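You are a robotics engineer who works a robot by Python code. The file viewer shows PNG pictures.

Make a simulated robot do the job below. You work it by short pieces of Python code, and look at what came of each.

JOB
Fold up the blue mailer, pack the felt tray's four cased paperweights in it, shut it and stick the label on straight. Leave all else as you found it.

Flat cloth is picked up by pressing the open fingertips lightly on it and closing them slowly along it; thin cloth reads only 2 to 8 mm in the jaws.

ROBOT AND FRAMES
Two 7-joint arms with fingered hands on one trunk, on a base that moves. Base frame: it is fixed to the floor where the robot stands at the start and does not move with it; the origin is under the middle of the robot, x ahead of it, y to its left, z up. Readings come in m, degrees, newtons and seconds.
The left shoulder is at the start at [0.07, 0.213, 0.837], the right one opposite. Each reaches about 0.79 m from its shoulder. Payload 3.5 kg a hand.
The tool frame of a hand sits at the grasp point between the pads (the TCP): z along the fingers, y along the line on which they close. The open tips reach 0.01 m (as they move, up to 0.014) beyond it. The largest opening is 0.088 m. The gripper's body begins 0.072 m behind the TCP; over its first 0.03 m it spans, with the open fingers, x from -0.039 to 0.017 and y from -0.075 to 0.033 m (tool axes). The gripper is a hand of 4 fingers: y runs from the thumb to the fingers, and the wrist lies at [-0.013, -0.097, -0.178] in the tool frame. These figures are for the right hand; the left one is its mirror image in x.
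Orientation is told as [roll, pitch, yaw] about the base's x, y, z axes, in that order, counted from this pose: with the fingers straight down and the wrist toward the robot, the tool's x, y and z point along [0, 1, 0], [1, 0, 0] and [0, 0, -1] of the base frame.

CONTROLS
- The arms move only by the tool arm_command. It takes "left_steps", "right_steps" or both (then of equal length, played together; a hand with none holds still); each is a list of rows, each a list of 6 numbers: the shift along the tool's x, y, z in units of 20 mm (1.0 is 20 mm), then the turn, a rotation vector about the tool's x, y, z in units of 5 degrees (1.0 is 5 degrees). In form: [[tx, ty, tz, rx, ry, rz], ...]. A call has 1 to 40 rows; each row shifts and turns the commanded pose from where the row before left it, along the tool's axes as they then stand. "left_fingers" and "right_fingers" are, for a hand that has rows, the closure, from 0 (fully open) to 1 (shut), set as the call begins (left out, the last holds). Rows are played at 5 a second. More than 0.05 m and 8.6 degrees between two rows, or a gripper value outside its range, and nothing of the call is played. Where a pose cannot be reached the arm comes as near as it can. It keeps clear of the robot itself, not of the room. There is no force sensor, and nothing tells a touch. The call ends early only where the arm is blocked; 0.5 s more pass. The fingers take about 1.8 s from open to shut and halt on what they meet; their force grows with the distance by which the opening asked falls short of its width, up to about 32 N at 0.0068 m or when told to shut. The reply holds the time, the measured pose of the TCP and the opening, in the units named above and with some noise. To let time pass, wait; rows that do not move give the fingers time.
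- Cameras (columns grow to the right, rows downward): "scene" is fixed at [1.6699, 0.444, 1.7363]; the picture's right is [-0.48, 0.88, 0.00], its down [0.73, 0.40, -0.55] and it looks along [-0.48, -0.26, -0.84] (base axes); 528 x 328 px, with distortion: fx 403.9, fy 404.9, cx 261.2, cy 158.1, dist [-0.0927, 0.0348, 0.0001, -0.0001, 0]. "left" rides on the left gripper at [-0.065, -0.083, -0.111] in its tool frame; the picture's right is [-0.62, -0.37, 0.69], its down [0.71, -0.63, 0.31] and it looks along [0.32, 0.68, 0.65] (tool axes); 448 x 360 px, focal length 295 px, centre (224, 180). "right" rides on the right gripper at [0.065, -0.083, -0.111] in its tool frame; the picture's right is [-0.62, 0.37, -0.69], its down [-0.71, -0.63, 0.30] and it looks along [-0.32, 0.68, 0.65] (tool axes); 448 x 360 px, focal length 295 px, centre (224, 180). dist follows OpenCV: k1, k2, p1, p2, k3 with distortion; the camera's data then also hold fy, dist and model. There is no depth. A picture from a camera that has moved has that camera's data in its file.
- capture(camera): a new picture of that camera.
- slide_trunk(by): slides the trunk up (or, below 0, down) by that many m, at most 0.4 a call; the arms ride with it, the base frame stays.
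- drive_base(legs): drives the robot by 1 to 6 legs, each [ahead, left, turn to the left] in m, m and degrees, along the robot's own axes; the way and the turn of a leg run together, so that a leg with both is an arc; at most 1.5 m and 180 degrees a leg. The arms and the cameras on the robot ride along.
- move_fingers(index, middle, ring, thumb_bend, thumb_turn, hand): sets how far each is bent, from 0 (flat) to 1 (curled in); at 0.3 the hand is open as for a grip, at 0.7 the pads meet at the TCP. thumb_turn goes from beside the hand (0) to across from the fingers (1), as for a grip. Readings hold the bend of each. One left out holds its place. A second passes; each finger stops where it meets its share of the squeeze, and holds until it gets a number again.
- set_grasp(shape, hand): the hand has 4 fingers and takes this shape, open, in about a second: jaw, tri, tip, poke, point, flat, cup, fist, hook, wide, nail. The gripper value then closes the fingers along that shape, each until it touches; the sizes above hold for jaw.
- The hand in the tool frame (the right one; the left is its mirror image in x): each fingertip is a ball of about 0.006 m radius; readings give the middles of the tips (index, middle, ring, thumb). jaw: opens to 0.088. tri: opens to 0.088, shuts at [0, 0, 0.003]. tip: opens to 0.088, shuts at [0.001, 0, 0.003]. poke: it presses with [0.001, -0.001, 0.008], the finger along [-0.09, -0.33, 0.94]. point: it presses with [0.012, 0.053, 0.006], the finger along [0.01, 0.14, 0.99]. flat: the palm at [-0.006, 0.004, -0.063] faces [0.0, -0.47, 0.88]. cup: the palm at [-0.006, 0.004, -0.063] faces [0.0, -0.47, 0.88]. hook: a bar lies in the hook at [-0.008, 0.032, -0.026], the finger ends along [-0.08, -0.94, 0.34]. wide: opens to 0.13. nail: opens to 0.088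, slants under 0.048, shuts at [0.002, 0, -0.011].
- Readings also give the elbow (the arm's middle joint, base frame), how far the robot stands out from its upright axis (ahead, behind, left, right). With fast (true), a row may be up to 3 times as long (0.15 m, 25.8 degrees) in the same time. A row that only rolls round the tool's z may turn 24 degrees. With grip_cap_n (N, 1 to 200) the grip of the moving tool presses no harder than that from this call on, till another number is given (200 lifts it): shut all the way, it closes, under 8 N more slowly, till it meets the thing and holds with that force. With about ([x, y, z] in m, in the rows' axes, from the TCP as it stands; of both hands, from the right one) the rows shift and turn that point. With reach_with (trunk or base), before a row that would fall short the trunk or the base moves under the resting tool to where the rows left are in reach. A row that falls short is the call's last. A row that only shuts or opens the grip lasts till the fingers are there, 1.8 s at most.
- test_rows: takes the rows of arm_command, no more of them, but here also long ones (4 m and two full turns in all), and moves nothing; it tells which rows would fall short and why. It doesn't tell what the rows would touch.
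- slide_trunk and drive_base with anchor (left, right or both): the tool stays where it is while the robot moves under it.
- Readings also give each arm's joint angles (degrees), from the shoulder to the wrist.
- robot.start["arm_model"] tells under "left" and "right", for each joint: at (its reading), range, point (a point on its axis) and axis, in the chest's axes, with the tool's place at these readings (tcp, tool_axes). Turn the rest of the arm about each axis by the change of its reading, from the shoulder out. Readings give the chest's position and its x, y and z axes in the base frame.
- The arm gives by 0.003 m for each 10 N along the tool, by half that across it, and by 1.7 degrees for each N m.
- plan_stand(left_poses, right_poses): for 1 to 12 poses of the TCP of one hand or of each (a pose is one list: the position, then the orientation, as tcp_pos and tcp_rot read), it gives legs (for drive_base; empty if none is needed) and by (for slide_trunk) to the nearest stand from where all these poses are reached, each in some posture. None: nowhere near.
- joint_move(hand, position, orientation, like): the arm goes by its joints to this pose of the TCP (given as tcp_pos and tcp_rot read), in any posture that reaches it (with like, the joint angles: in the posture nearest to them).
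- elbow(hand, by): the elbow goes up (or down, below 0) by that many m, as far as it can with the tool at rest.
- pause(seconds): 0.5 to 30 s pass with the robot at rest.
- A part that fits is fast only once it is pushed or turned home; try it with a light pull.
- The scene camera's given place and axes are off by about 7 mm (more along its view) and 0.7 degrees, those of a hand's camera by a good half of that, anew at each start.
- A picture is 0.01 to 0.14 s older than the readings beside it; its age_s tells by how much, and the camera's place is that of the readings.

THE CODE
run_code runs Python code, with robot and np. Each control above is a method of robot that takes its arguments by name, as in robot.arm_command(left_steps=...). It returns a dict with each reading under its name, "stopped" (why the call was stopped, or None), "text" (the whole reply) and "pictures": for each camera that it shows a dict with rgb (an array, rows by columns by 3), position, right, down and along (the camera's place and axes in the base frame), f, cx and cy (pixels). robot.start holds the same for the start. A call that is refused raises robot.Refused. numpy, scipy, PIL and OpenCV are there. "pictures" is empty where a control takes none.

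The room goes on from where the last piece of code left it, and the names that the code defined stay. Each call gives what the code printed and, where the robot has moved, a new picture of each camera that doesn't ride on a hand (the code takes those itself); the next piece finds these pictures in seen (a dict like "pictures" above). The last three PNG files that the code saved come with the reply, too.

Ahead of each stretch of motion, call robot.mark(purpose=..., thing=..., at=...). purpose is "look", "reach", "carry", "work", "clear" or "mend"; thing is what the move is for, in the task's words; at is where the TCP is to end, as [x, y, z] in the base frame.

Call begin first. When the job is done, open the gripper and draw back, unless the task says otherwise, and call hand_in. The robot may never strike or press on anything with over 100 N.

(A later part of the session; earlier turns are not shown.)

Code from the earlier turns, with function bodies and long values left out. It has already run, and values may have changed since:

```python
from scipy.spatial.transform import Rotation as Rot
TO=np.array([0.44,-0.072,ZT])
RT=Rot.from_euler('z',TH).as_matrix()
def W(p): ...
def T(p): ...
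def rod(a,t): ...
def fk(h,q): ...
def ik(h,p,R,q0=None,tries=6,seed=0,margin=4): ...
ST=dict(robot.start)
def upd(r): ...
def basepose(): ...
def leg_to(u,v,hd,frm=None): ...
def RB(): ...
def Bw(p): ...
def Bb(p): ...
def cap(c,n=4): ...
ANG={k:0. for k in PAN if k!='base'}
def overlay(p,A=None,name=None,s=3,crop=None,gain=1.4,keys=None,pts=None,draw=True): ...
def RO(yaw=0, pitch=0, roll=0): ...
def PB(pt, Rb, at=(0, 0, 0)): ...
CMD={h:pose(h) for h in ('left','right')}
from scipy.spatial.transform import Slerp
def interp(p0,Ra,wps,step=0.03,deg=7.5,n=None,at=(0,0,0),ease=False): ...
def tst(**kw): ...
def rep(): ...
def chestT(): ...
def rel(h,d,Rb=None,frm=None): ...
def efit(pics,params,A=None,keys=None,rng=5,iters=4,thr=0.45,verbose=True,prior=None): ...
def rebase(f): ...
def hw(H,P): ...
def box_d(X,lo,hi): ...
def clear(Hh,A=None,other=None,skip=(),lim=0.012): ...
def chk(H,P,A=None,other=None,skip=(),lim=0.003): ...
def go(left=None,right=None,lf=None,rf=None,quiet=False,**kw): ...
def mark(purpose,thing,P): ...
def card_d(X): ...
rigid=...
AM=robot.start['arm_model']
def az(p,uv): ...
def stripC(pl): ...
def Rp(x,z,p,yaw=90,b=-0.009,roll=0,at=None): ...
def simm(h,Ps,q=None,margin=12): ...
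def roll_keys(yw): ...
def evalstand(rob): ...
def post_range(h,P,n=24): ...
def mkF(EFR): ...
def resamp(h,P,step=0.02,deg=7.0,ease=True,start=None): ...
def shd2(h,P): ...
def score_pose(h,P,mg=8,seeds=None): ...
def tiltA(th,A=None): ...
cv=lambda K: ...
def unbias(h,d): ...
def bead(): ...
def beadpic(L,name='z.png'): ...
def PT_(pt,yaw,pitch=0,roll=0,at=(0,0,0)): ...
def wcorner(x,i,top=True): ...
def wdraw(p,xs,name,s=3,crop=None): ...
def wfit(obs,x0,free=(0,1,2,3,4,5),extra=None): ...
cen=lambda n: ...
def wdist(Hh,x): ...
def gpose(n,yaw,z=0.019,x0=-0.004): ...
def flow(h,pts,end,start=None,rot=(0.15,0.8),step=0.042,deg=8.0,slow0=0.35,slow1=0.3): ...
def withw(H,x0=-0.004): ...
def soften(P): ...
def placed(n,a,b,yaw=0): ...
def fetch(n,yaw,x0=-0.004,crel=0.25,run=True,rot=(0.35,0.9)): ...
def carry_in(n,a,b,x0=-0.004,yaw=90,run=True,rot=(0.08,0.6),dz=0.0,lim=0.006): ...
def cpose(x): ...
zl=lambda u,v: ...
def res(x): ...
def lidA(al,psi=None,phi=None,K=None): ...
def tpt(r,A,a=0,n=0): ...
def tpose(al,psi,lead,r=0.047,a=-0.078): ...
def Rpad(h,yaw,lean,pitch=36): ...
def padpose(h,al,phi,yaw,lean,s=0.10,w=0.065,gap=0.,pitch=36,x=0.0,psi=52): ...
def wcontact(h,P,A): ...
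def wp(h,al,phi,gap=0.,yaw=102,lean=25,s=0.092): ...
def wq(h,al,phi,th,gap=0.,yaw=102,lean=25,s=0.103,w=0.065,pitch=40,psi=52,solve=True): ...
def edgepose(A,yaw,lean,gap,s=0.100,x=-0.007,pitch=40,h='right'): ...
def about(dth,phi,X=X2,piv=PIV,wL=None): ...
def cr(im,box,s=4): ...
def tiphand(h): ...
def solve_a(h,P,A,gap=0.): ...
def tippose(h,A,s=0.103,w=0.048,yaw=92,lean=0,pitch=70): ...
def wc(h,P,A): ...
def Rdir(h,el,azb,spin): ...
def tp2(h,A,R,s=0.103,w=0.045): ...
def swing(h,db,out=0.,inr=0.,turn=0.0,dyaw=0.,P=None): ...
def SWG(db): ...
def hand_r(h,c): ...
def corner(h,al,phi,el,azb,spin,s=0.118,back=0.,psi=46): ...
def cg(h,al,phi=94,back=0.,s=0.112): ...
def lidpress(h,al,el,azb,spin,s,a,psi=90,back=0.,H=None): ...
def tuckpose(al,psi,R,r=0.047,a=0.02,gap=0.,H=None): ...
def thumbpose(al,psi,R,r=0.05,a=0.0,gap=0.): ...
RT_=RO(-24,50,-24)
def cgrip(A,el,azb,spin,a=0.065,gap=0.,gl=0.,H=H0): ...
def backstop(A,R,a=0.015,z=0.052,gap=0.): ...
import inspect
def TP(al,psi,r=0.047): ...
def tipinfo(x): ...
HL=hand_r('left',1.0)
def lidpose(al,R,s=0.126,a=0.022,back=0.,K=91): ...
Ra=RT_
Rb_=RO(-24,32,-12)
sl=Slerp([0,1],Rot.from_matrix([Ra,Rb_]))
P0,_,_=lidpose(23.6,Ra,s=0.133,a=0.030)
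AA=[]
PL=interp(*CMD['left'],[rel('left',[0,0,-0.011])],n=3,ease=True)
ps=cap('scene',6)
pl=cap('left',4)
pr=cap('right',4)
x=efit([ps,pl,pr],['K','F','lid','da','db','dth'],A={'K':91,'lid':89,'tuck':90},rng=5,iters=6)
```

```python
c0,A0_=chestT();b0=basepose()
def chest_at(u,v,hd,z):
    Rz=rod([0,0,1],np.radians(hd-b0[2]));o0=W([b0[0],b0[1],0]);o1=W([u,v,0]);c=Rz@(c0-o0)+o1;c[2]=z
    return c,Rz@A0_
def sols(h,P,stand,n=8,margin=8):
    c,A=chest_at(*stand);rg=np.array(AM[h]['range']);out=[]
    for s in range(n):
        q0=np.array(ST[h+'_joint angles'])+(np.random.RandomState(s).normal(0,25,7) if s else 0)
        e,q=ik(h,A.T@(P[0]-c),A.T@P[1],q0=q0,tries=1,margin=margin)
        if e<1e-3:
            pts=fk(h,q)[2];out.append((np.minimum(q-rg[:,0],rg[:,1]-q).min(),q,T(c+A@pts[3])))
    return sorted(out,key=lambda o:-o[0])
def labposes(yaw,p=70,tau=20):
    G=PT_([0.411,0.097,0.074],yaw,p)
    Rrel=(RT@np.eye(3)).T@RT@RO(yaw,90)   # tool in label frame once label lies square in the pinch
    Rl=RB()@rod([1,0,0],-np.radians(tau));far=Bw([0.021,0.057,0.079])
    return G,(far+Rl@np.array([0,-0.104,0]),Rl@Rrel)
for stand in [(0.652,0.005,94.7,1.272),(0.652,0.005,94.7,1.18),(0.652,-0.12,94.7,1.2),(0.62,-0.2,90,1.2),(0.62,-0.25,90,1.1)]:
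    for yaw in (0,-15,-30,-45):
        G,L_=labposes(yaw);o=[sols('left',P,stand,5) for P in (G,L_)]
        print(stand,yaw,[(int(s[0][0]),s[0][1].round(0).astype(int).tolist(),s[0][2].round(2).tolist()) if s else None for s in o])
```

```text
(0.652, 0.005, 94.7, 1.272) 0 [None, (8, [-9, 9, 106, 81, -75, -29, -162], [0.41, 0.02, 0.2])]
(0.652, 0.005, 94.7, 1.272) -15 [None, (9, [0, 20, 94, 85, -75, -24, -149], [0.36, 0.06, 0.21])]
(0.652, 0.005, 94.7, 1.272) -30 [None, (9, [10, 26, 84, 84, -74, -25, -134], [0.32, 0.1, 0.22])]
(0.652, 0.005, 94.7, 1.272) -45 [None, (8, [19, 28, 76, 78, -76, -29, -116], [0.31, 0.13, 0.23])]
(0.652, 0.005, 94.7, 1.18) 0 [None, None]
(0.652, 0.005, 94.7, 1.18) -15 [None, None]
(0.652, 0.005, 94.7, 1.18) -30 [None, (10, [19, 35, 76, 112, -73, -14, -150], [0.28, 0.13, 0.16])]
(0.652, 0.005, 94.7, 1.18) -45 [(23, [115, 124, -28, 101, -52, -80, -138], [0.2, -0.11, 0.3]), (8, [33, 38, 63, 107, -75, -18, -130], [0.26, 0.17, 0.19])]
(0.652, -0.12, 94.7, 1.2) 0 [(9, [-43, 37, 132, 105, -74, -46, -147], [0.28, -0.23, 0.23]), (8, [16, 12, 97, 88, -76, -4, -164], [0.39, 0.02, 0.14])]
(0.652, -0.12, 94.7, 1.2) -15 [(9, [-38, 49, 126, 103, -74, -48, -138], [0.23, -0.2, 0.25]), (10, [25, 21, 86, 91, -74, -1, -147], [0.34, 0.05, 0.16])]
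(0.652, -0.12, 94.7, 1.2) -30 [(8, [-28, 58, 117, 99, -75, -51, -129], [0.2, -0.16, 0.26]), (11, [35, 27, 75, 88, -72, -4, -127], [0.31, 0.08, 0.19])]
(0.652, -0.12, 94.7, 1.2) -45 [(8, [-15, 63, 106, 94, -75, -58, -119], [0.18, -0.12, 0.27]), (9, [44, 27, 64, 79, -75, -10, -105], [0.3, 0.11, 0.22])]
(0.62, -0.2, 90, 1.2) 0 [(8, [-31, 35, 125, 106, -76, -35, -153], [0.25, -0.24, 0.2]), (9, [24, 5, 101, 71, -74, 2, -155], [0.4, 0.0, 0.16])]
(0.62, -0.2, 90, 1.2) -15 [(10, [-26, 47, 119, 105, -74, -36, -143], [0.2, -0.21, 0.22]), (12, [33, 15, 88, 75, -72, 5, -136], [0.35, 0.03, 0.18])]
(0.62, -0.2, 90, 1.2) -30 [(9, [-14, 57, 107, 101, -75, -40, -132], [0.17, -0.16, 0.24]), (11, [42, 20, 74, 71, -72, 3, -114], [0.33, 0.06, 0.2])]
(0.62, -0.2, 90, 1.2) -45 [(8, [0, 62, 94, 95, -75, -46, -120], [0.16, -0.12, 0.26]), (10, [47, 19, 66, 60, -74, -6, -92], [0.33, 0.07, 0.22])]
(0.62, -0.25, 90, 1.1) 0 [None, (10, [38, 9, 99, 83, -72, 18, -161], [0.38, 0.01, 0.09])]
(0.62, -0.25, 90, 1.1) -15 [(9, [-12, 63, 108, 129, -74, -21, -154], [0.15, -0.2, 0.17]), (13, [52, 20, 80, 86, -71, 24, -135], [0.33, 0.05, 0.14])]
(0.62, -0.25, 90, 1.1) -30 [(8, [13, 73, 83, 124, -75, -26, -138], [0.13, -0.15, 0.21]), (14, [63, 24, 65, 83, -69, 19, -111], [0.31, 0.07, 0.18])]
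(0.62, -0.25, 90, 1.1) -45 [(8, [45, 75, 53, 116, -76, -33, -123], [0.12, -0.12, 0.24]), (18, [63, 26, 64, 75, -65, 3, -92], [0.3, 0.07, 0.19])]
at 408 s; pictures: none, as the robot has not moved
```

```python
import itertools,time
def armpts(h,q,cs):
    c,A=cs;pts=fk(h,q)[2];S_,E_,W_=[(c+A@pts[i]-TO)@RT for i in (1,3,5)]
    return np.vstack([S_+(E_-S_)*t for t in np.linspace(0,1,10)]+[E_+(W_-E_)*t for t in np.linspace(0,1,10)])
def armcl(h,q,cs):
    X=armpts(h,q,cs)
    return min(card_d(X).min()-0.05,box_d(X,np.array([0.353,0.087,0]),np.array([0.47,0.227,0.078])).min()-0.05,box_d(X,np.array([-0.01,0.006,-0.03]),np.array([1.168,0.604,0.002])).min()-0.05)
def bestm(h,P,stand,q0,ms=(20,16,12,8)):
    cs=chest_at(*stand);c,A=cs;got=None
    for m in ms[::-1]:
        e,q=ik(h,A.T@(P[0]-c),A.T@P[1],q0=q0,tries=1,margin=m)
        if e>1e-3: break
        got=(m,q,armcl(h,q,cs));q0=q
    return got
qG=np.array([-20,50,115,100,-70,-45,-135.]);qL=np.array([35,25,75,85,-70,0,-127.]);qR=np.array(ST['right_joint angles'])
res=[];t0=time.time()
for u,v,hd,z in itertools.product((0.58,0.65,0.72),(-0.06,-0.13,-0.2),(95,110),(1.272,1.2)):
    st=(u,v,hd,z)
    rr=[(bestm('right',PB([0.021,0.046,0.085],Rdir('right',el,az,0)),st,qR,(12,)),el,az) for el,az in ((60,-15),(50,5))]
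    rr=[r for r in rr if r[0]]
    if not rr: continue
    rb=max(rr,key=lambda r:r[0][2])
    for yaw in (-15,-30):
        G,L_=labposes(yaw,p=66);g=bestm('left',G,st,qG);l=bestm('left',L_,st,qL) if g else None
        if g and l: res.append((min(g[0],l[0]),st,yaw,g,l,rb))
print(time.time()-t0)
for r in sorted(res,key=lambda r:-r[0])[:30]:
    print(r[1],r[2],'G',r[3][0],r[3][1].round(0).astype(int).tolist(),round(r[3][2],3),'L',r[4][0],r[4][1].round(0).astype(int).tolist(),round(r[4][2],3),'R',r[5][1:],round(r[5][0][2],3),int(r[5][0][1][3]))
```

```text
4.595548868179321
(0.58, -0.06, 95, 1.272) -30 G 20 [-35, 41, 120, 87, -64, -60, -141] 0.047 L 20 [13, 12, 92, 71, -64, -23, -135] -0.028 R (50, 5) 0.114 80
(0.58, -0.06, 110, 1.272) -30 G 20 [-14, 47, 101, 91, -55, -53, -145] 0.047 L 20 [21, 0, 78, 58, -64, -21, -125] -0.025 R (50, 5) 0.13 93
(0.58, -0.06, 110, 1.2) -30 G 20 [-1, 59, 81, 111, -62, -43, -152] 0.047 L 20 [31, 7, 72, 83, -64, -6, -135] -0.033 R (50, 5) 0.123 104
(0.58, -0.13, 95, 1.272) -15 G 20 [-31, 33, 124, 90, -64, -48, -147] 0.066 L 20 [14, -1, 103, 57, -64, -20, -142] 0.003 R (60, -15) 0.082 73
(0.58, -0.13, 95, 1.272) -30 G 20 [-21, 44, 112, 88, -64, -49, -139] 0.047 L 20 [22, 6, 92, 56, -64, -21, -123] -0.024 R (60, -15) 0.082 73
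(0.58, -0.13, 95, 1.2) -30 G 20 [-21, 57, 106, 111, -63, -42, -150] 0.047 L 20 [30, 15, 85, 81, -64, -6, -133] -0.032 R (60, -15) 0.078 83
(0.58, -0.13, 110, 1.2) -30 G 20 [-3, 56, 100, 111, -46, -37, -152] 0.047 L 20 [36, 1, 75, 67, -60, -6, -123] -0.03 R (50, 5) 0.098 85
(0.58, -0.2, 95, 1.272) -30 G 20 [-12, 43, 112, 88, -58, -43, -138] 0.047 L 20 [22, -3, 118, 43, -41, -37, -132] -0.02 R (60, -15) 0.046 43
(0.58, -0.2, 95, 1.2) -30 G 20 [-12, 55, 109, 109, -57, -34, -147] 0.047 L 20 [39, 9, 82, 63, -64, -3, -117] -0.028 R (60, -15) 0.047 58
(0.65, -0.06, 110, 1.272) -15 G 20 [-26, 44, 118, 87, -64, -53, -137] 0.066 L 20 [15, 8, 88, 70, -64, -19, -141] 0.003 R (50, 5) 0.133 92
(0.65, -0.06, 110, 1.272) -30 G 20 [-16, 51, 109, 85, -61, -58, -131] 0.047 L 20 [24, 11, 78, 66, -64, -22, -122] -0.024 R (50, 5) 0.133 92
(0.65, -0.06, 110, 1.2) -15 G 20 [-27, 58, 112, 109, -64, -45, -146] 0.066 L 20 [22, 15, 83, 92, -64, -7, -152] -0.021 R (50, 5) 0.128 103
(0.65, -0.06, 110, 1.2) -30 G 20 [-17, 65, 106, 107, -57, -51, -141] 0.047 L 20 [34, 19, 72, 89, -64, -9, -131] -0.031 R (50, 5) 0.128 103
(0.65, -0.13, 95, 1.272) -30 G 20 [-28, 46, 127, 83, -64, -56, -128] 0.047 L 20 [22, 17, 93, 64, -64, -22, -120] -0.023 R (60, -15) 0.081 68
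(0.65, -0.13, 95, 1.2) -30 G 20 [-33, 61, 125, 105, -64, -48, -136] 0.047 L 20 [30, 27, 85, 88, -64, -8, -129] -0.03 R (60, -15) 0.078 79
(0.65, -0.13, 110, 1.272) -15 G 20 [-14, 44, 112, 88, -60, -44, -138] 0.066 L 20 [23, -2, 87, 51, -64, -17, -128] 0.012 R (50, 5) 0.105 72
(0.65, -0.13, 110, 1.272) -30 G 20 [-6, 49, 109, 85, -51, -52, -133] 0.047 L 20 [29, 0, 79, 44, -64, -23, -108] -0.019 R (50, 5) 0.105 72
(0.65, -0.13, 110, 1.2) -15 G 20 [-14, 56, 109, 110, -58, -36, -147] 0.066 L 20 [32, 8, 81, 77, -64, -1, -139] -0.013 R (50, 5) 0.102 84
(0.65, -0.13, 110, 1.2) -30 G 20 [-6, 62, 108, 107, -48, -43, -140] 0.047 L 20 [39, 11, 75, 74, -61, -8, -120] -0.028 R (50, 5) 0.102 84
(0.65, -0.2, 95, 1.272) -15 G 20 [-22, 40, 126, 86, -64, -42, -135] 0.066 L 20 [24, 4, 101, 48, -64, -17, -126] 0.014 R (60, -15) 0.039 34
(0.65, -0.2, 95, 1.272) -30 G 20 [-14, 47, 118, 81, -63, -48, -125] 0.047 L 20 [29, 6, 93, 40, -64, -24, -105] -0.017 R (60, -15) 0.039 34
(0.65, -0.2, 95, 1.2) -15 G 20 [-26, 53, 124, 108, -64, -33, -144] 0.066 L 20 [31, 15, 93, 75, -64, -1, -136] -0.011 R (60, -15) 0.043 51
(0.65, -0.2, 95, 1.2) -30 G 20 [-15, 61, 115, 104, -62, -39, -133] 0.047 L 20 [40, 20, 81, 71, -64, -5, -114] -0.027 R (60, -15) 0.043 51
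(0.65, -0.2, 110, 1.2) -15 G 20 [-4, 51, 111, 107, -51, -28, -146] 0.066 L 20 [38, -1, 81, 57, -61, -1, -125] -0.001 R (60, -15) 0.071 74
(0.65, -0.2, 110, 1.2) -30 G 20 [3, 56, 110, 103, -40, -38, -138] 0.047 L 20 [41, 1, 80, 53, -55, -13, -109] -0.023 R (60, -15) 0.071 74
(0.72, -0.06, 110, 1.272) -30 G 20 [-19, 51, 123, 75, -64, -67, -115] 0.047 L 20 [26, 21, 80, 70, -64, -25, -117] -0.021 R (50, 5) 0.134 87
(0.72, -0.06, 110, 1.2) -30 G 20 [-22, 67, 118, 98, -64, -56, -123] 0.047 L 20 [37, 29, 72, 92, -64, -13, -125] -0.028 R (50, 5) 0.131 98
(0.72, -0.13, 110, 1.272) -15 G 20 [-13, 47, 118, 81, -63, -48, -125] 0.066 L 20 [26, 9, 87, 58, -64, -16, -124] 0.015 R (50, 5) 0.104 67
(0.72, -0.13, 110, 1.272) -30 G 20 [-7, 50, 117, 76, -56, -60, -119] 0.047 L 20 [31, 9, 81, 49, -64, -26, -104] -0.016 R (50, 5) 0.104 67
(0.72, -0.13, 110, 1.2) -15 G 20 [-15, 61, 115, 104, -62, -39, -133] 0.066 L 20 [35, 18, 80, 83, -64, -2, -133] -0.006 R (50, 5) 0.102 79
at 408 s; pictures: none, as the robot has not moved
```

```python
res=[]
for u,v,hd in itertools.product((0.6,0.65,0.7,0.75),(-0.06,-0.1,-0.14),(105,113,121)):
    st=(u,v,hd,1.272)
    rr=[(bestm('right',PB([0.021,0.046,0.085],Rdir('right',el,az,0)),st,qR,(12,)),el,az) for el,az in ((50,5),)]
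    rr=[r for r in rr if r[0]]
    if not rr: continue
    rb=max(rr,key=lambda r:r[0][2])
    for yaw in (0,-8):
        G,L_=labposes(yaw,p=66,tau=22);g=bestm('left',G,st,qG,(16,12,8));l=bestm('left',L_,st,qL,(16,12,8)) if g else None
        if g and l: res.append((min(g[0],l[0]),st,yaw,g,l,rb))
for r in sorted(res,key=lambda r:(-r[0],-r[4][2]))[:36]:
    print(r[1],r[2],'G',r[3][0],r[3][1].round(0).astype(int).tolist(),round(r[3][2],3),'L',r[4][0],r[4][1].round(0).astype(int).tolist(),round(r[4][2],3),'R',round(r[5][0][2],3),int(r[5][0][1][3]))
```

```text
(0.75, -0.14, 121, 1.272) 0 G 16 [-6, 41, 117, 83, -56, -39, -133] 0.075 L 16 [29, -4, 79, 47, -66, -6, -128] 0.045 R 0.114 73
(0.7, -0.14, 113, 1.272) 0 G 16 [-15, 40, 117, 86, -65, -37, -137] 0.075 L 16 [24, -3, 87, 52, -68, -7, -138] 0.045 R 0.104 69
(0.75, -0.14, 113, 1.272) 0 G 16 [-14, 43, 120, 82, -66, -39, -129] 0.075 L 16 [27, 5, 86, 58, -68, -5, -134] 0.045 R 0.102 64
(0.65, -0.14, 105, 1.272) 0 G 16 [-24, 34, 122, 89, -68, -40, -143] 0.075 L 16 [17, -5, 98, 54, -68, -12, -146] 0.045 R 0.091 62
(0.7, -0.14, 105, 1.272) 0 G 16 [-25, 38, 127, 87, -68, -41, -136] 0.075 L 16 [19, 5, 96, 62, -68, -9, -144] 0.045 R 0.088 58
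(0.75, -0.1, 113, 1.272) 0 G 16 [-21, 43, 124, 83, -68, -43, -127] 0.075 L 16 [21, 11, 88, 69, -68, -8, -142] 0.045 R 0.122 77
(0.75, -0.06, 121, 1.272) 0 G 16 [-16, 46, 118, 83, -66, -45, -127] 0.075 L 16 [22, 9, 81, 71, -68, -9, -143] 0.045 R 0.141 94
(0.7, -0.1, 121, 1.272) 0 G 16 [-13, 41, 113, 88, -60, -41, -139] 0.075 L 16 [23, -4, 80, 56, -68, -7, -139] 0.045 R 0.13 88
(0.75, -0.1, 121, 1.272) 0 G 16 [-11, 44, 117, 84, -61, -42, -131] 0.075 L 16 [26, 3, 79, 61, -68, -6, -135] 0.045 R 0.13 84
(0.75, -0.14, 121, 1.272) -8 G 16 [-3, 44, 116, 80, -51, -44, -129] 0.072 L 16 [32, -1, 78, 48, -62, -10, -121] 0.044 R 0.114 73
(0.7, -0.1, 113, 1.272) 0 G 16 [-21, 41, 119, 87, -68, -42, -135] 0.075 L 16 [18, 3, 89, 64, -68, -10, -146] 0.043 R 0.123 81
(0.65, -0.1, 113, 1.272) 0 G 16 [-21, 37, 114, 89, -68, -41, -143] 0.075 L 16 [15, -6, 90, 57, -68, -12, -148] 0.043 R 0.122 84
(0.7, -0.06, 121, 1.272) 0 G 16 [-18, 43, 114, 87, -65, -44, -136] 0.075 L 16 [18, 2, 82, 67, -68, -10, -147] 0.042 R 0.14 98
(0.7, -0.14, 121, 1.272) -8 G 16 [-4, 42, 112, 85, -51, -41, -137] 0.072 L 16 [27, -7, 84, 46, -59, -14, -128] 0.041 R 0.115 77
(0.65, -0.06, 121, 1.272) 0 G 16 [-19, 40, 110, 89, -64, -44, -144] 0.075 L 16 [14, -6, 83, 60, -68, -13, -149] 0.041 R 0.139 100
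(0.75, -0.14, 113, 1.272) -8 G 16 [-11, 46, 120, 80, -62, -44, -125] 0.072 L 16 [31, 8, 79, 57, -68, -5, -123] 0.039 R 0.102 64
(0.75, -0.1, 121, 1.272) -8 G 16 [-8, 47, 116, 81, -57, -47, -127] 0.072 L 16 [31, 6, 75, 61, -66, -7, -126] 0.038 R 0.13 84
(0.7, -0.06, 113, 1.272) 0 G 16 [-29, 40, 126, 86, -68, -48, -134] 0.075 L 16 [13, 8, 90, 74, -68, -13, -152] 0.037 R 0.136 91
(0.65, -0.1, 105, 1.272) 0 G 16 [-32, 33, 127, 89, -68, -46, -142] 0.075 L 16 [11, 0, 99, 65, -68, -15, -153] 0.036 R 0.112 76
(0.7, -0.14, 113, 1.272) -8 G 16 [-12, 43, 116, 85, -61, -41, -134] 0.072 L 16 [29, 1, 79, 53, -68, -5, -127] 0.036 R 0.104 69
(0.65, -0.06, 113, 1.272) 0 G 16 [-29, 37, 120, 88, -68, -48, -142] 0.075 L 16 [10, -1, 91, 67, -68, -15, -155] 0.035 R 0.135 94
(0.75, -0.14, 105, 1.272) -8 G 16 [-22, 44, 129, 79, -68, -46, -122] 0.072 L 16 [26, 16, 88, 67, -68, -7, -130] 0.034 R 0.081 51
(0.7, -0.1, 121, 1.272) -8 G 16 [-9, 45, 112, 87, -56, -45, -136] 0.072 L 16 [27, -1, 75, 57, -67, -7, -130] 0.034 R 0.13 88
(0.65, -0.14, 113, 1.272) -8 G 16 [-13, 40, 112, 89, -59, -40, -142] 0.072 L 16 [23, -7, 87, 48, -63, -12, -134] 0.033 R 0.105 72
(0.75, -0.1, 113, 1.272) -8 G 16 [-16, 47, 121, 80, -67, -47, -122] 0.072 L 16 [27, 14, 81, 69, -68, -8, -131] 0.033 R 0.122 77
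(0.75, -0.06, 121, 1.272) -8 G 16 [-13, 48, 117, 81, -62, -51, -124] 0.072 L 16 [28, 12, 74, 71, -68, -9, -132] 0.033 R 0.141 94
(0.65, -0.1, 121, 1.272) -8 G 16 [-11, 42, 108, 90, -55, -43, -144] 0.072 L 16 [20, -7, 84, 54, -60, -14, -139] 0.031 R 0.129 90
(0.7, -0.14, 105, 1.272) -8 G 16 [-21, 43, 122, 85, -68, -43, -130] 0.072 L 16 [24, 9, 88, 63, -68, -7, -134] 0.029 R 0.088 58
(0.75, -0.06, 113, 1.272) -8 G 16 [-25, 46, 128, 79, -68, -54, -121] 0.072 L 16 [22, 19, 83, 78, -68, -11, -138] 0.029 R 0.136 87
(0.7, -0.1, 113, 1.272) -8 G 16 [-17, 45, 116, 85, -66, -45, -131] 0.072 L 16 [24, 7, 82, 65, -68, -8, -136] 0.028 R 0.123 81
(0.65, -0.14, 105, 1.272) -8 G 16 [-20, 39, 116, 88, -68, -41, -138] 0.072 L 16 [22, 1, 89, 57, -68, -8, -137] 0.027 R 0.091 62
(0.7, -0.06, 121, 1.272) -8 G 16 [-14, 47, 112, 86, -61, -48, -133] 0.072 L 16 [24, 5, 74, 68, -68, -8, -137] 0.027 R 0.14 98
(0.65, -0.1, 113, 1.272) -8 G 16 [-18, 41, 112, 89, -64, -44, -140] 0.072 L 16 [21, -1, 82, 59, -68, -9, -138] 0.026 R 0.122 84
(0.65, -0.06, 121, 1.272) -8 G 16 [-15, 44, 108, 90, -59, -47, -142] 0.072 L 16 [20, -2, 75, 62, -68, -9, -140] 0.025 R 0.139 100
(0.7, -0.1, 105, 1.272) -8 G 16 [-30, 41, 129, 85, -68, -49, -130] 0.072 L 16 [19, 13, 91, 73, -68, -10, -141] 0.024 R 0.112 72
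(0.7, -0.06, 113, 1.272) -8 G 16 [-25, 45, 121, 85, -68, -51, -130] 0.072 L 16 [19, 12, 83, 75, -68, -11, -142] 0.023 R 0.136 91
at 408 s; pictures: none, as the robot has not moved
```

```python
RP=Rdir('right',58,5,0)
Ph=PB([0.035,0.092,0.125],RP)
PR=flow('right',[Bb(CMD['right'][0])+[0,0.010,0.012],Bb(CMD['right'][0])+[0.006,0.012,0.04]],Ph,rot=(0.1,1),step=0.02) if False else None
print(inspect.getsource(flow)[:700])
```

```text
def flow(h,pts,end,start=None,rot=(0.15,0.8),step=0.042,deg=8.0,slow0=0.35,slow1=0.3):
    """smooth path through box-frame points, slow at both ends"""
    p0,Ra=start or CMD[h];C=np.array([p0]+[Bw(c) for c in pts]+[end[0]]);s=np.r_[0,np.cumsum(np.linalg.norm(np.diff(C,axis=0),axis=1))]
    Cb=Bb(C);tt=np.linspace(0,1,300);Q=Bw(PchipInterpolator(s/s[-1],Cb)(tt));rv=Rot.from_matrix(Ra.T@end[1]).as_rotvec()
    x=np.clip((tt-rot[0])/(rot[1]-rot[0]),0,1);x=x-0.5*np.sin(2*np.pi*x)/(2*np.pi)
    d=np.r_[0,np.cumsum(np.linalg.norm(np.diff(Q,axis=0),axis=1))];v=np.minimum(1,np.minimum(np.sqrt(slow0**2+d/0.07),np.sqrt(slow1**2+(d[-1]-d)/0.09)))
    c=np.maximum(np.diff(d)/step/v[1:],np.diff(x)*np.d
at 408 s; pictures: none, as the robot has not moved
```

```python
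ANG.update({'K':91.,'lid':89.5,'tuck':90.,'wL':89,'wR':89})
p0=Bb(CMD['right'][0])
PR=flow('right',[p0+[0,0.011,0.008],p0+[0.006,0.014,0.035]],Ph,rot=(0.15,1),step=0.03)
PL=interp(*CMD['left'],[rel('left',[-0.004,-0.004,0.02]),rel('left',[-0.012,-0.012,0.045])],n=len(PR),ease=True)
HR=hand_r('right',0.97)
print(len(PR),chk(HR,PR,lim=0.004),chk(HL,PL,lim=0.004),[round(s[2],3) for s in simm('right',PR)])
if tst(left=PL,right=PR):
    mark('clear','the shut mailer lid',PL)
    go(left=PL,right=PR)
    ps=cap('scene',8);pl=cap('left',4);pr=cap('right',4)
    x=efit([ps,pl,pr],['K','F','lid','da','db','dth'],rng=5,iters=6)
    tipinfo(x)
    overlay(ps,x,'s.png',5,(120,40,400,280),draw=False);overlay(pl,x,'l.png',3,draw=False,gain=1.8);overlay(pr,x,'r.png',3,draw=False)
```

```text
6 {} {'middle-lid': (3.6, 0)} [np.float64(0.113), np.float64(0.141), np.float64(0.164), np.float64(0.181), np.float64(0.187), np.float64(0.185)]
every row is in reach
left tcp [ 0.0103 -0.072   0.1265] err mm [ 0.4 -0.9  1.1] deg [ 0.2 -0.1 -0.4] gap 0.0316 bend [0.72, 0.72, 0.72, 0.4, 1.0] 
   tips [[16.4, -72.4, 126.9], [3.3, -66.2, 126.8], [-9.2, -59.9, 125.6], [-6.9, -104.1, 100.6]] q [50.0, 38.7, 43.5, 127.0, -69.8, 28.0, -142.7] elbow [-0.34 -0.19  0.32]
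right tcp [0.0359 0.0924 0.1226] err mm [ 0.9  0.4 -2.4] deg [-0.3 -0.1  0.1] gap 0.0025 bend [0.68, 0.69, 0.69, 0.68, 1.0] 
   tips [[28.5, 86.8, 117.9], [27.5, 100.9, 120.7], [26.6, 115.3, 124.4], [43.3, 93.6, 120.3]] q [104.1, 12.6, 23.6, 92.0, -15.1, -12.0, -91.7] elbow [0.28 0.01 0.54]
t 409.2 chest z 1.2698
{'K': (90.7, 0.2), 'F': (86.9, 0.2), 'lid': (90.1, 0.2), 'da': (-1.3, 0.1), 'db': (-0.6, 0.2), 'dth': (-0.2, 0.0)} n [363, 116, 138] med 0.26
alpha -0.8 tip [ -1.6 -74.1   5.2] hinge [ -1.6 -75.   74.2] F top [ -1.7 -80.7  76.1] thumb in tuck [ -5.2 -26.7 -27.6]
at 409 s; pictures: scene, s.png, l.png, r.png
```

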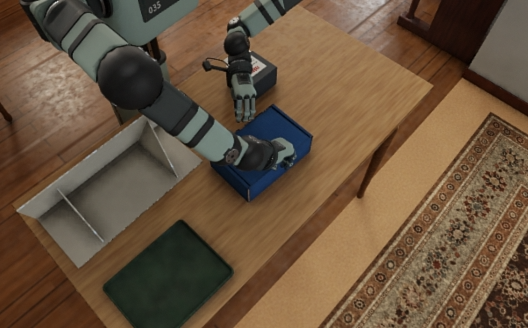

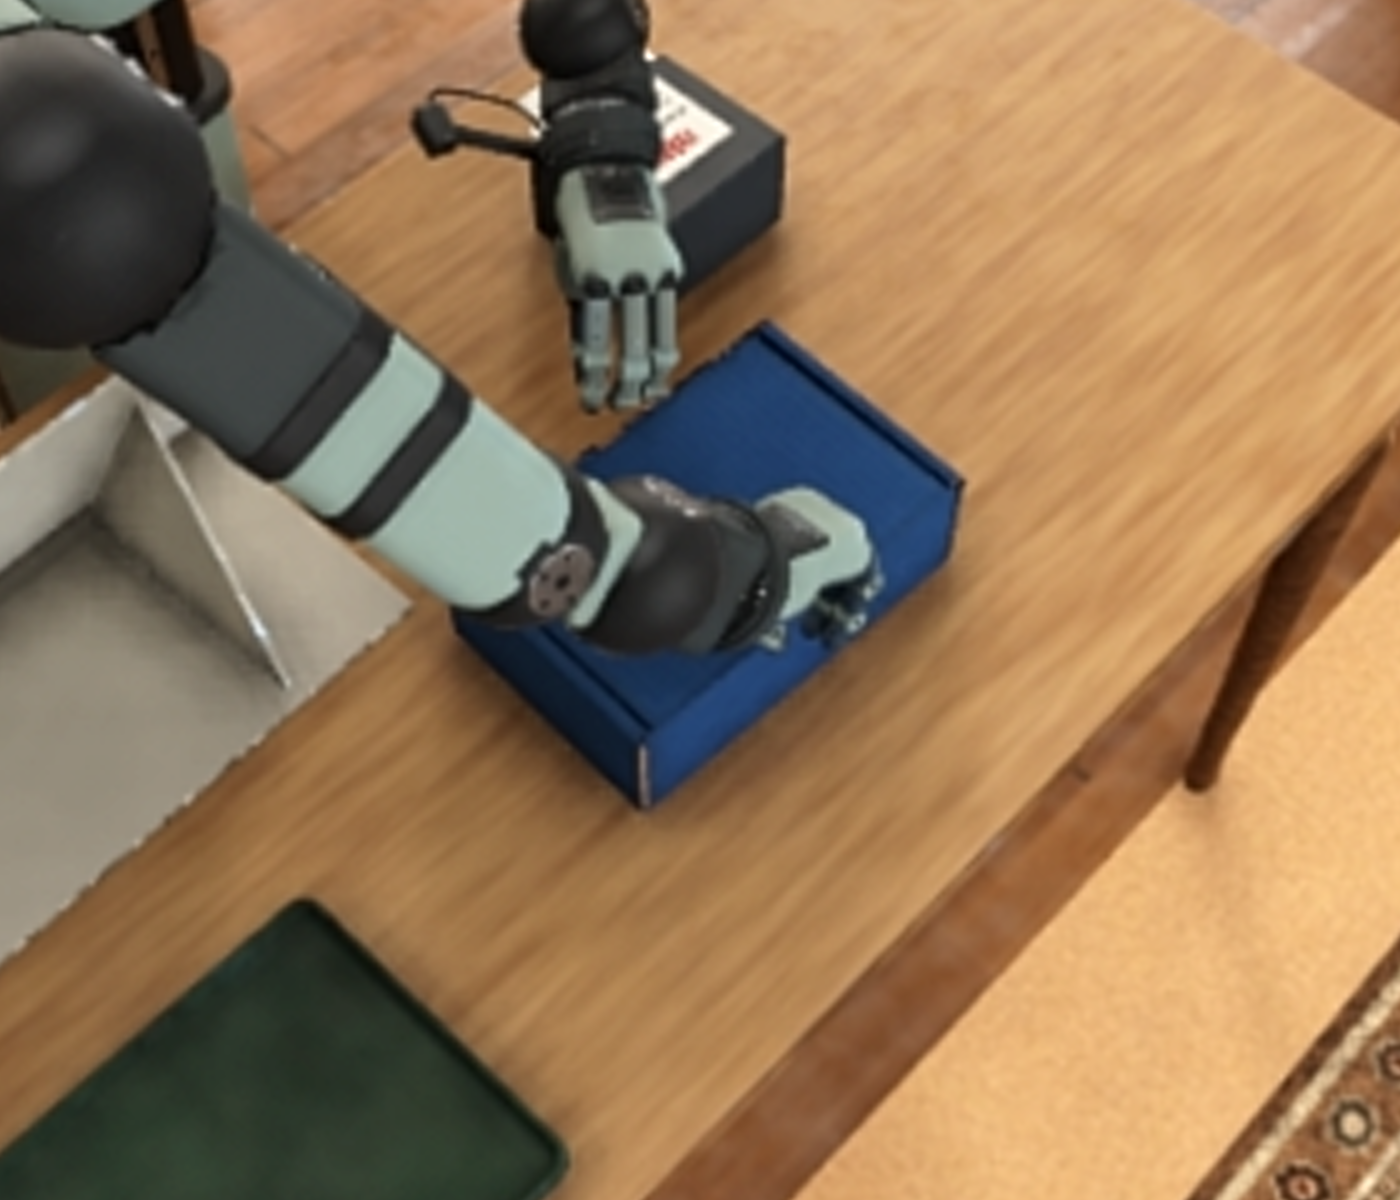

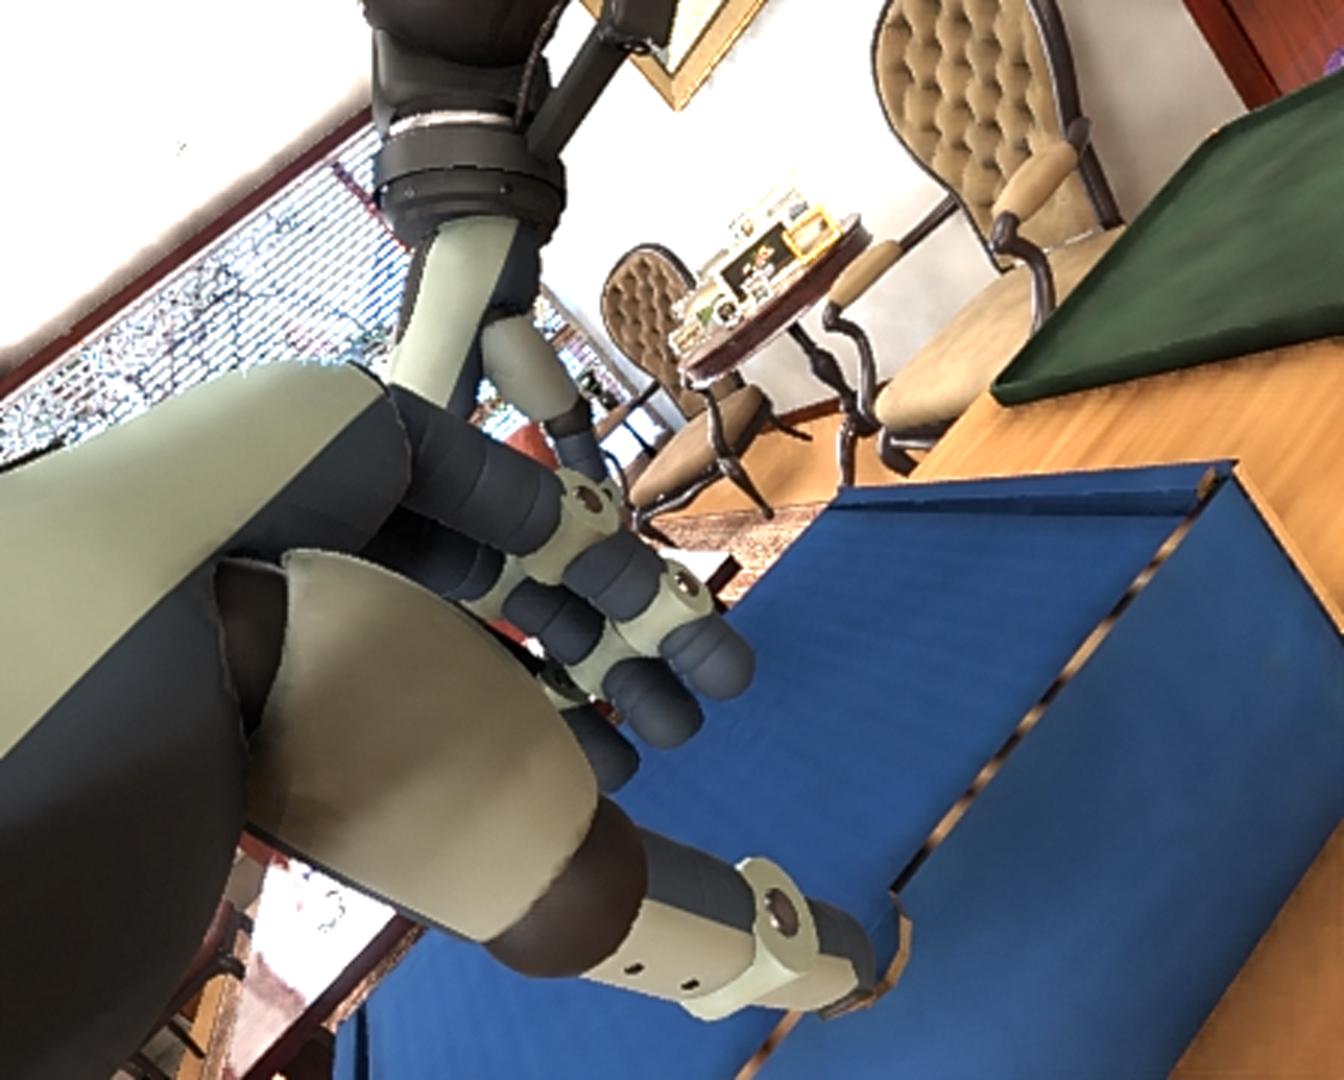

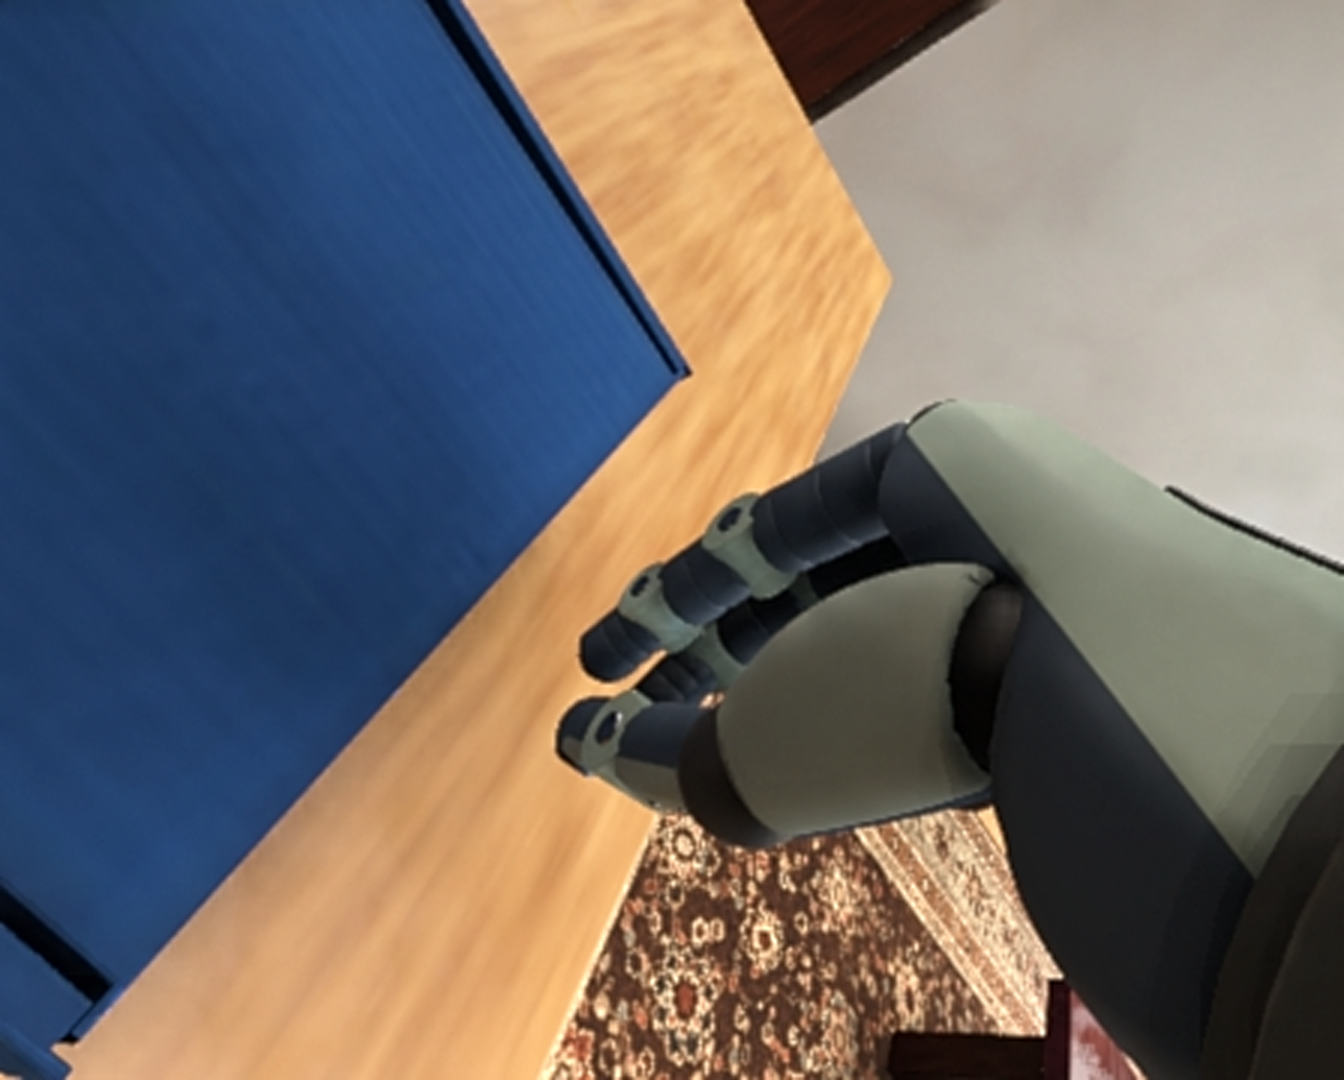

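```python
rebase({k:x[k] for k in ('da','db','dth')});ANG.update({'K':float(x['K']),'F':float(x['F']),'lid':float(x['lid'])})
STN=(0.71,-0.10,118,1.272)
for yaw in (0,-4):
    G,L_=labposes(yaw,p=66,tau=22);print(yaw,bestm('left',G,STN,qG),bestm('left',L_,STN,qL))
print(bestm('right',CMD['right'],STN,np.array(ST['right_joint angles'])))
leg=leg_to(*STN[:3]);print(leg,ST['stands out'] if 'stands out' in ST else [k for k in ST])
b_0=list(ST['robot x, y, heading'])
mark('reach','the label on the dispenser (step back and turn to it)',G)
r=upd(robot.drive_base(legs=[leg],anchor='right'));print(r['stopped']);print(r['text'][:300])
Rz,tz=rigid(b_0,ST['robot x, y, heading']);CMD['left']=(Rz@CMD['left'][0]+tz,Rz@CMD['left'][1])
print(basepose());rep()
ps=cap('scene',8);pl=cap('left',4);pr=cap('right',4)
overlay(ps,None,'s.png',5,(120,0,400,240),draw=False);overlay(pl,None,'l.png',3,gain=1.2);overlay(pr,None,'r.png',3)
```

```text
0 (20, array([ -14.98489255,   42.11396291,  115.36654806,   86.60796854,  -63.84847964,  -40.86062208, -135.64822029]), np.float64(0.07513489843302625)) (20, array([  19.61501863,    1.35480921,   88.32340207,   62.49105746,  -63.88059438,  -11.55151559, -144.30739445]), np.float64(0.044849119553248704))
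-4 (20, array([ -13.54208372,   43.9476061 ,  114.78393802,   86.05129633,  -61.76181553,  -42.92201211, -134.04558417]), np.float64(0.07391888366772262)) (20, array([  22.53420418,    3.22212838,   84.6028005 ,   63.00585406,  -63.86957577,  -10.48970438, -139.13352197]), np.float64(0.03770688285308191))
(20, array([103.99816118,  32.00479935,  16.59233219,  82.18637684, -17.88761321, -17.50316382, -87.49712507]), np.float64(0.1758394231108371))
[-0.11748777642793079, -0.02589339055407321, 23.30000000000001] [0.513, 0.265, 0.457, 0.332]
None
time_s: 413.2
left_tcp_pos: [1.0066, -0.0434, 0.9036]
left_tcp_rot: [-11.8, -32.2, 71.9]
left_finger_gap: 0.0316
left_shape: fingers
left_bend: [0.72, 0.72, 0.72, 0.4, 1.0]
left_fingertips: [[-0.0054, 0.002, 0.002], [0.0088, 0.0022, -0.0008], [0.0227, 0.002, -0.0024], [0.0029, -0.0446, 0.002]]
left_
[  0.70575619  -0.10023723 118.3       ]
left tcp [-0.0441 -0.2243  0.1246] err mm [ 5.4  0.1 -0.8] deg [ 0.2  0.2 -0.1] gap 0.0316 bend [0.72, 0.72, 0.72, 0.4, 1.0] 
   tips [[-38.4, -222.2, 124.9], [-52.9, -221.8, 124.9], [-66.8, -221.2, 123.7], [-46.8, -260.7, 98.7]] q [49.9, 38.6, 43.4, 126.5, -69.8, 27.8, -142.3] elbow [-0.32 -0.48  0.32]
right tcp [0.0333 0.0917 0.123 ] err mm [-2.7 -1.1 -2. ] deg [-0.3  0.2  0.1] gap 0.0025 bend [0.68, 0.69, 0.69, 0.68, 1.0] 
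   tips [[25.9, 86.1, 118.4], [24.9, 100.3, 121.1], [23.9, 114.6, 124.9], [40.6, 92.9, 120.6]] q [103.9, 32.5, 17.0, 82.7, -17.7, -17.2, -87.8] elbow [ 0.28 -0.02  0.53]
t 413.2 chest z 1.2732
at 413 s; pictures: scene, s.png, l.png, r.png
```

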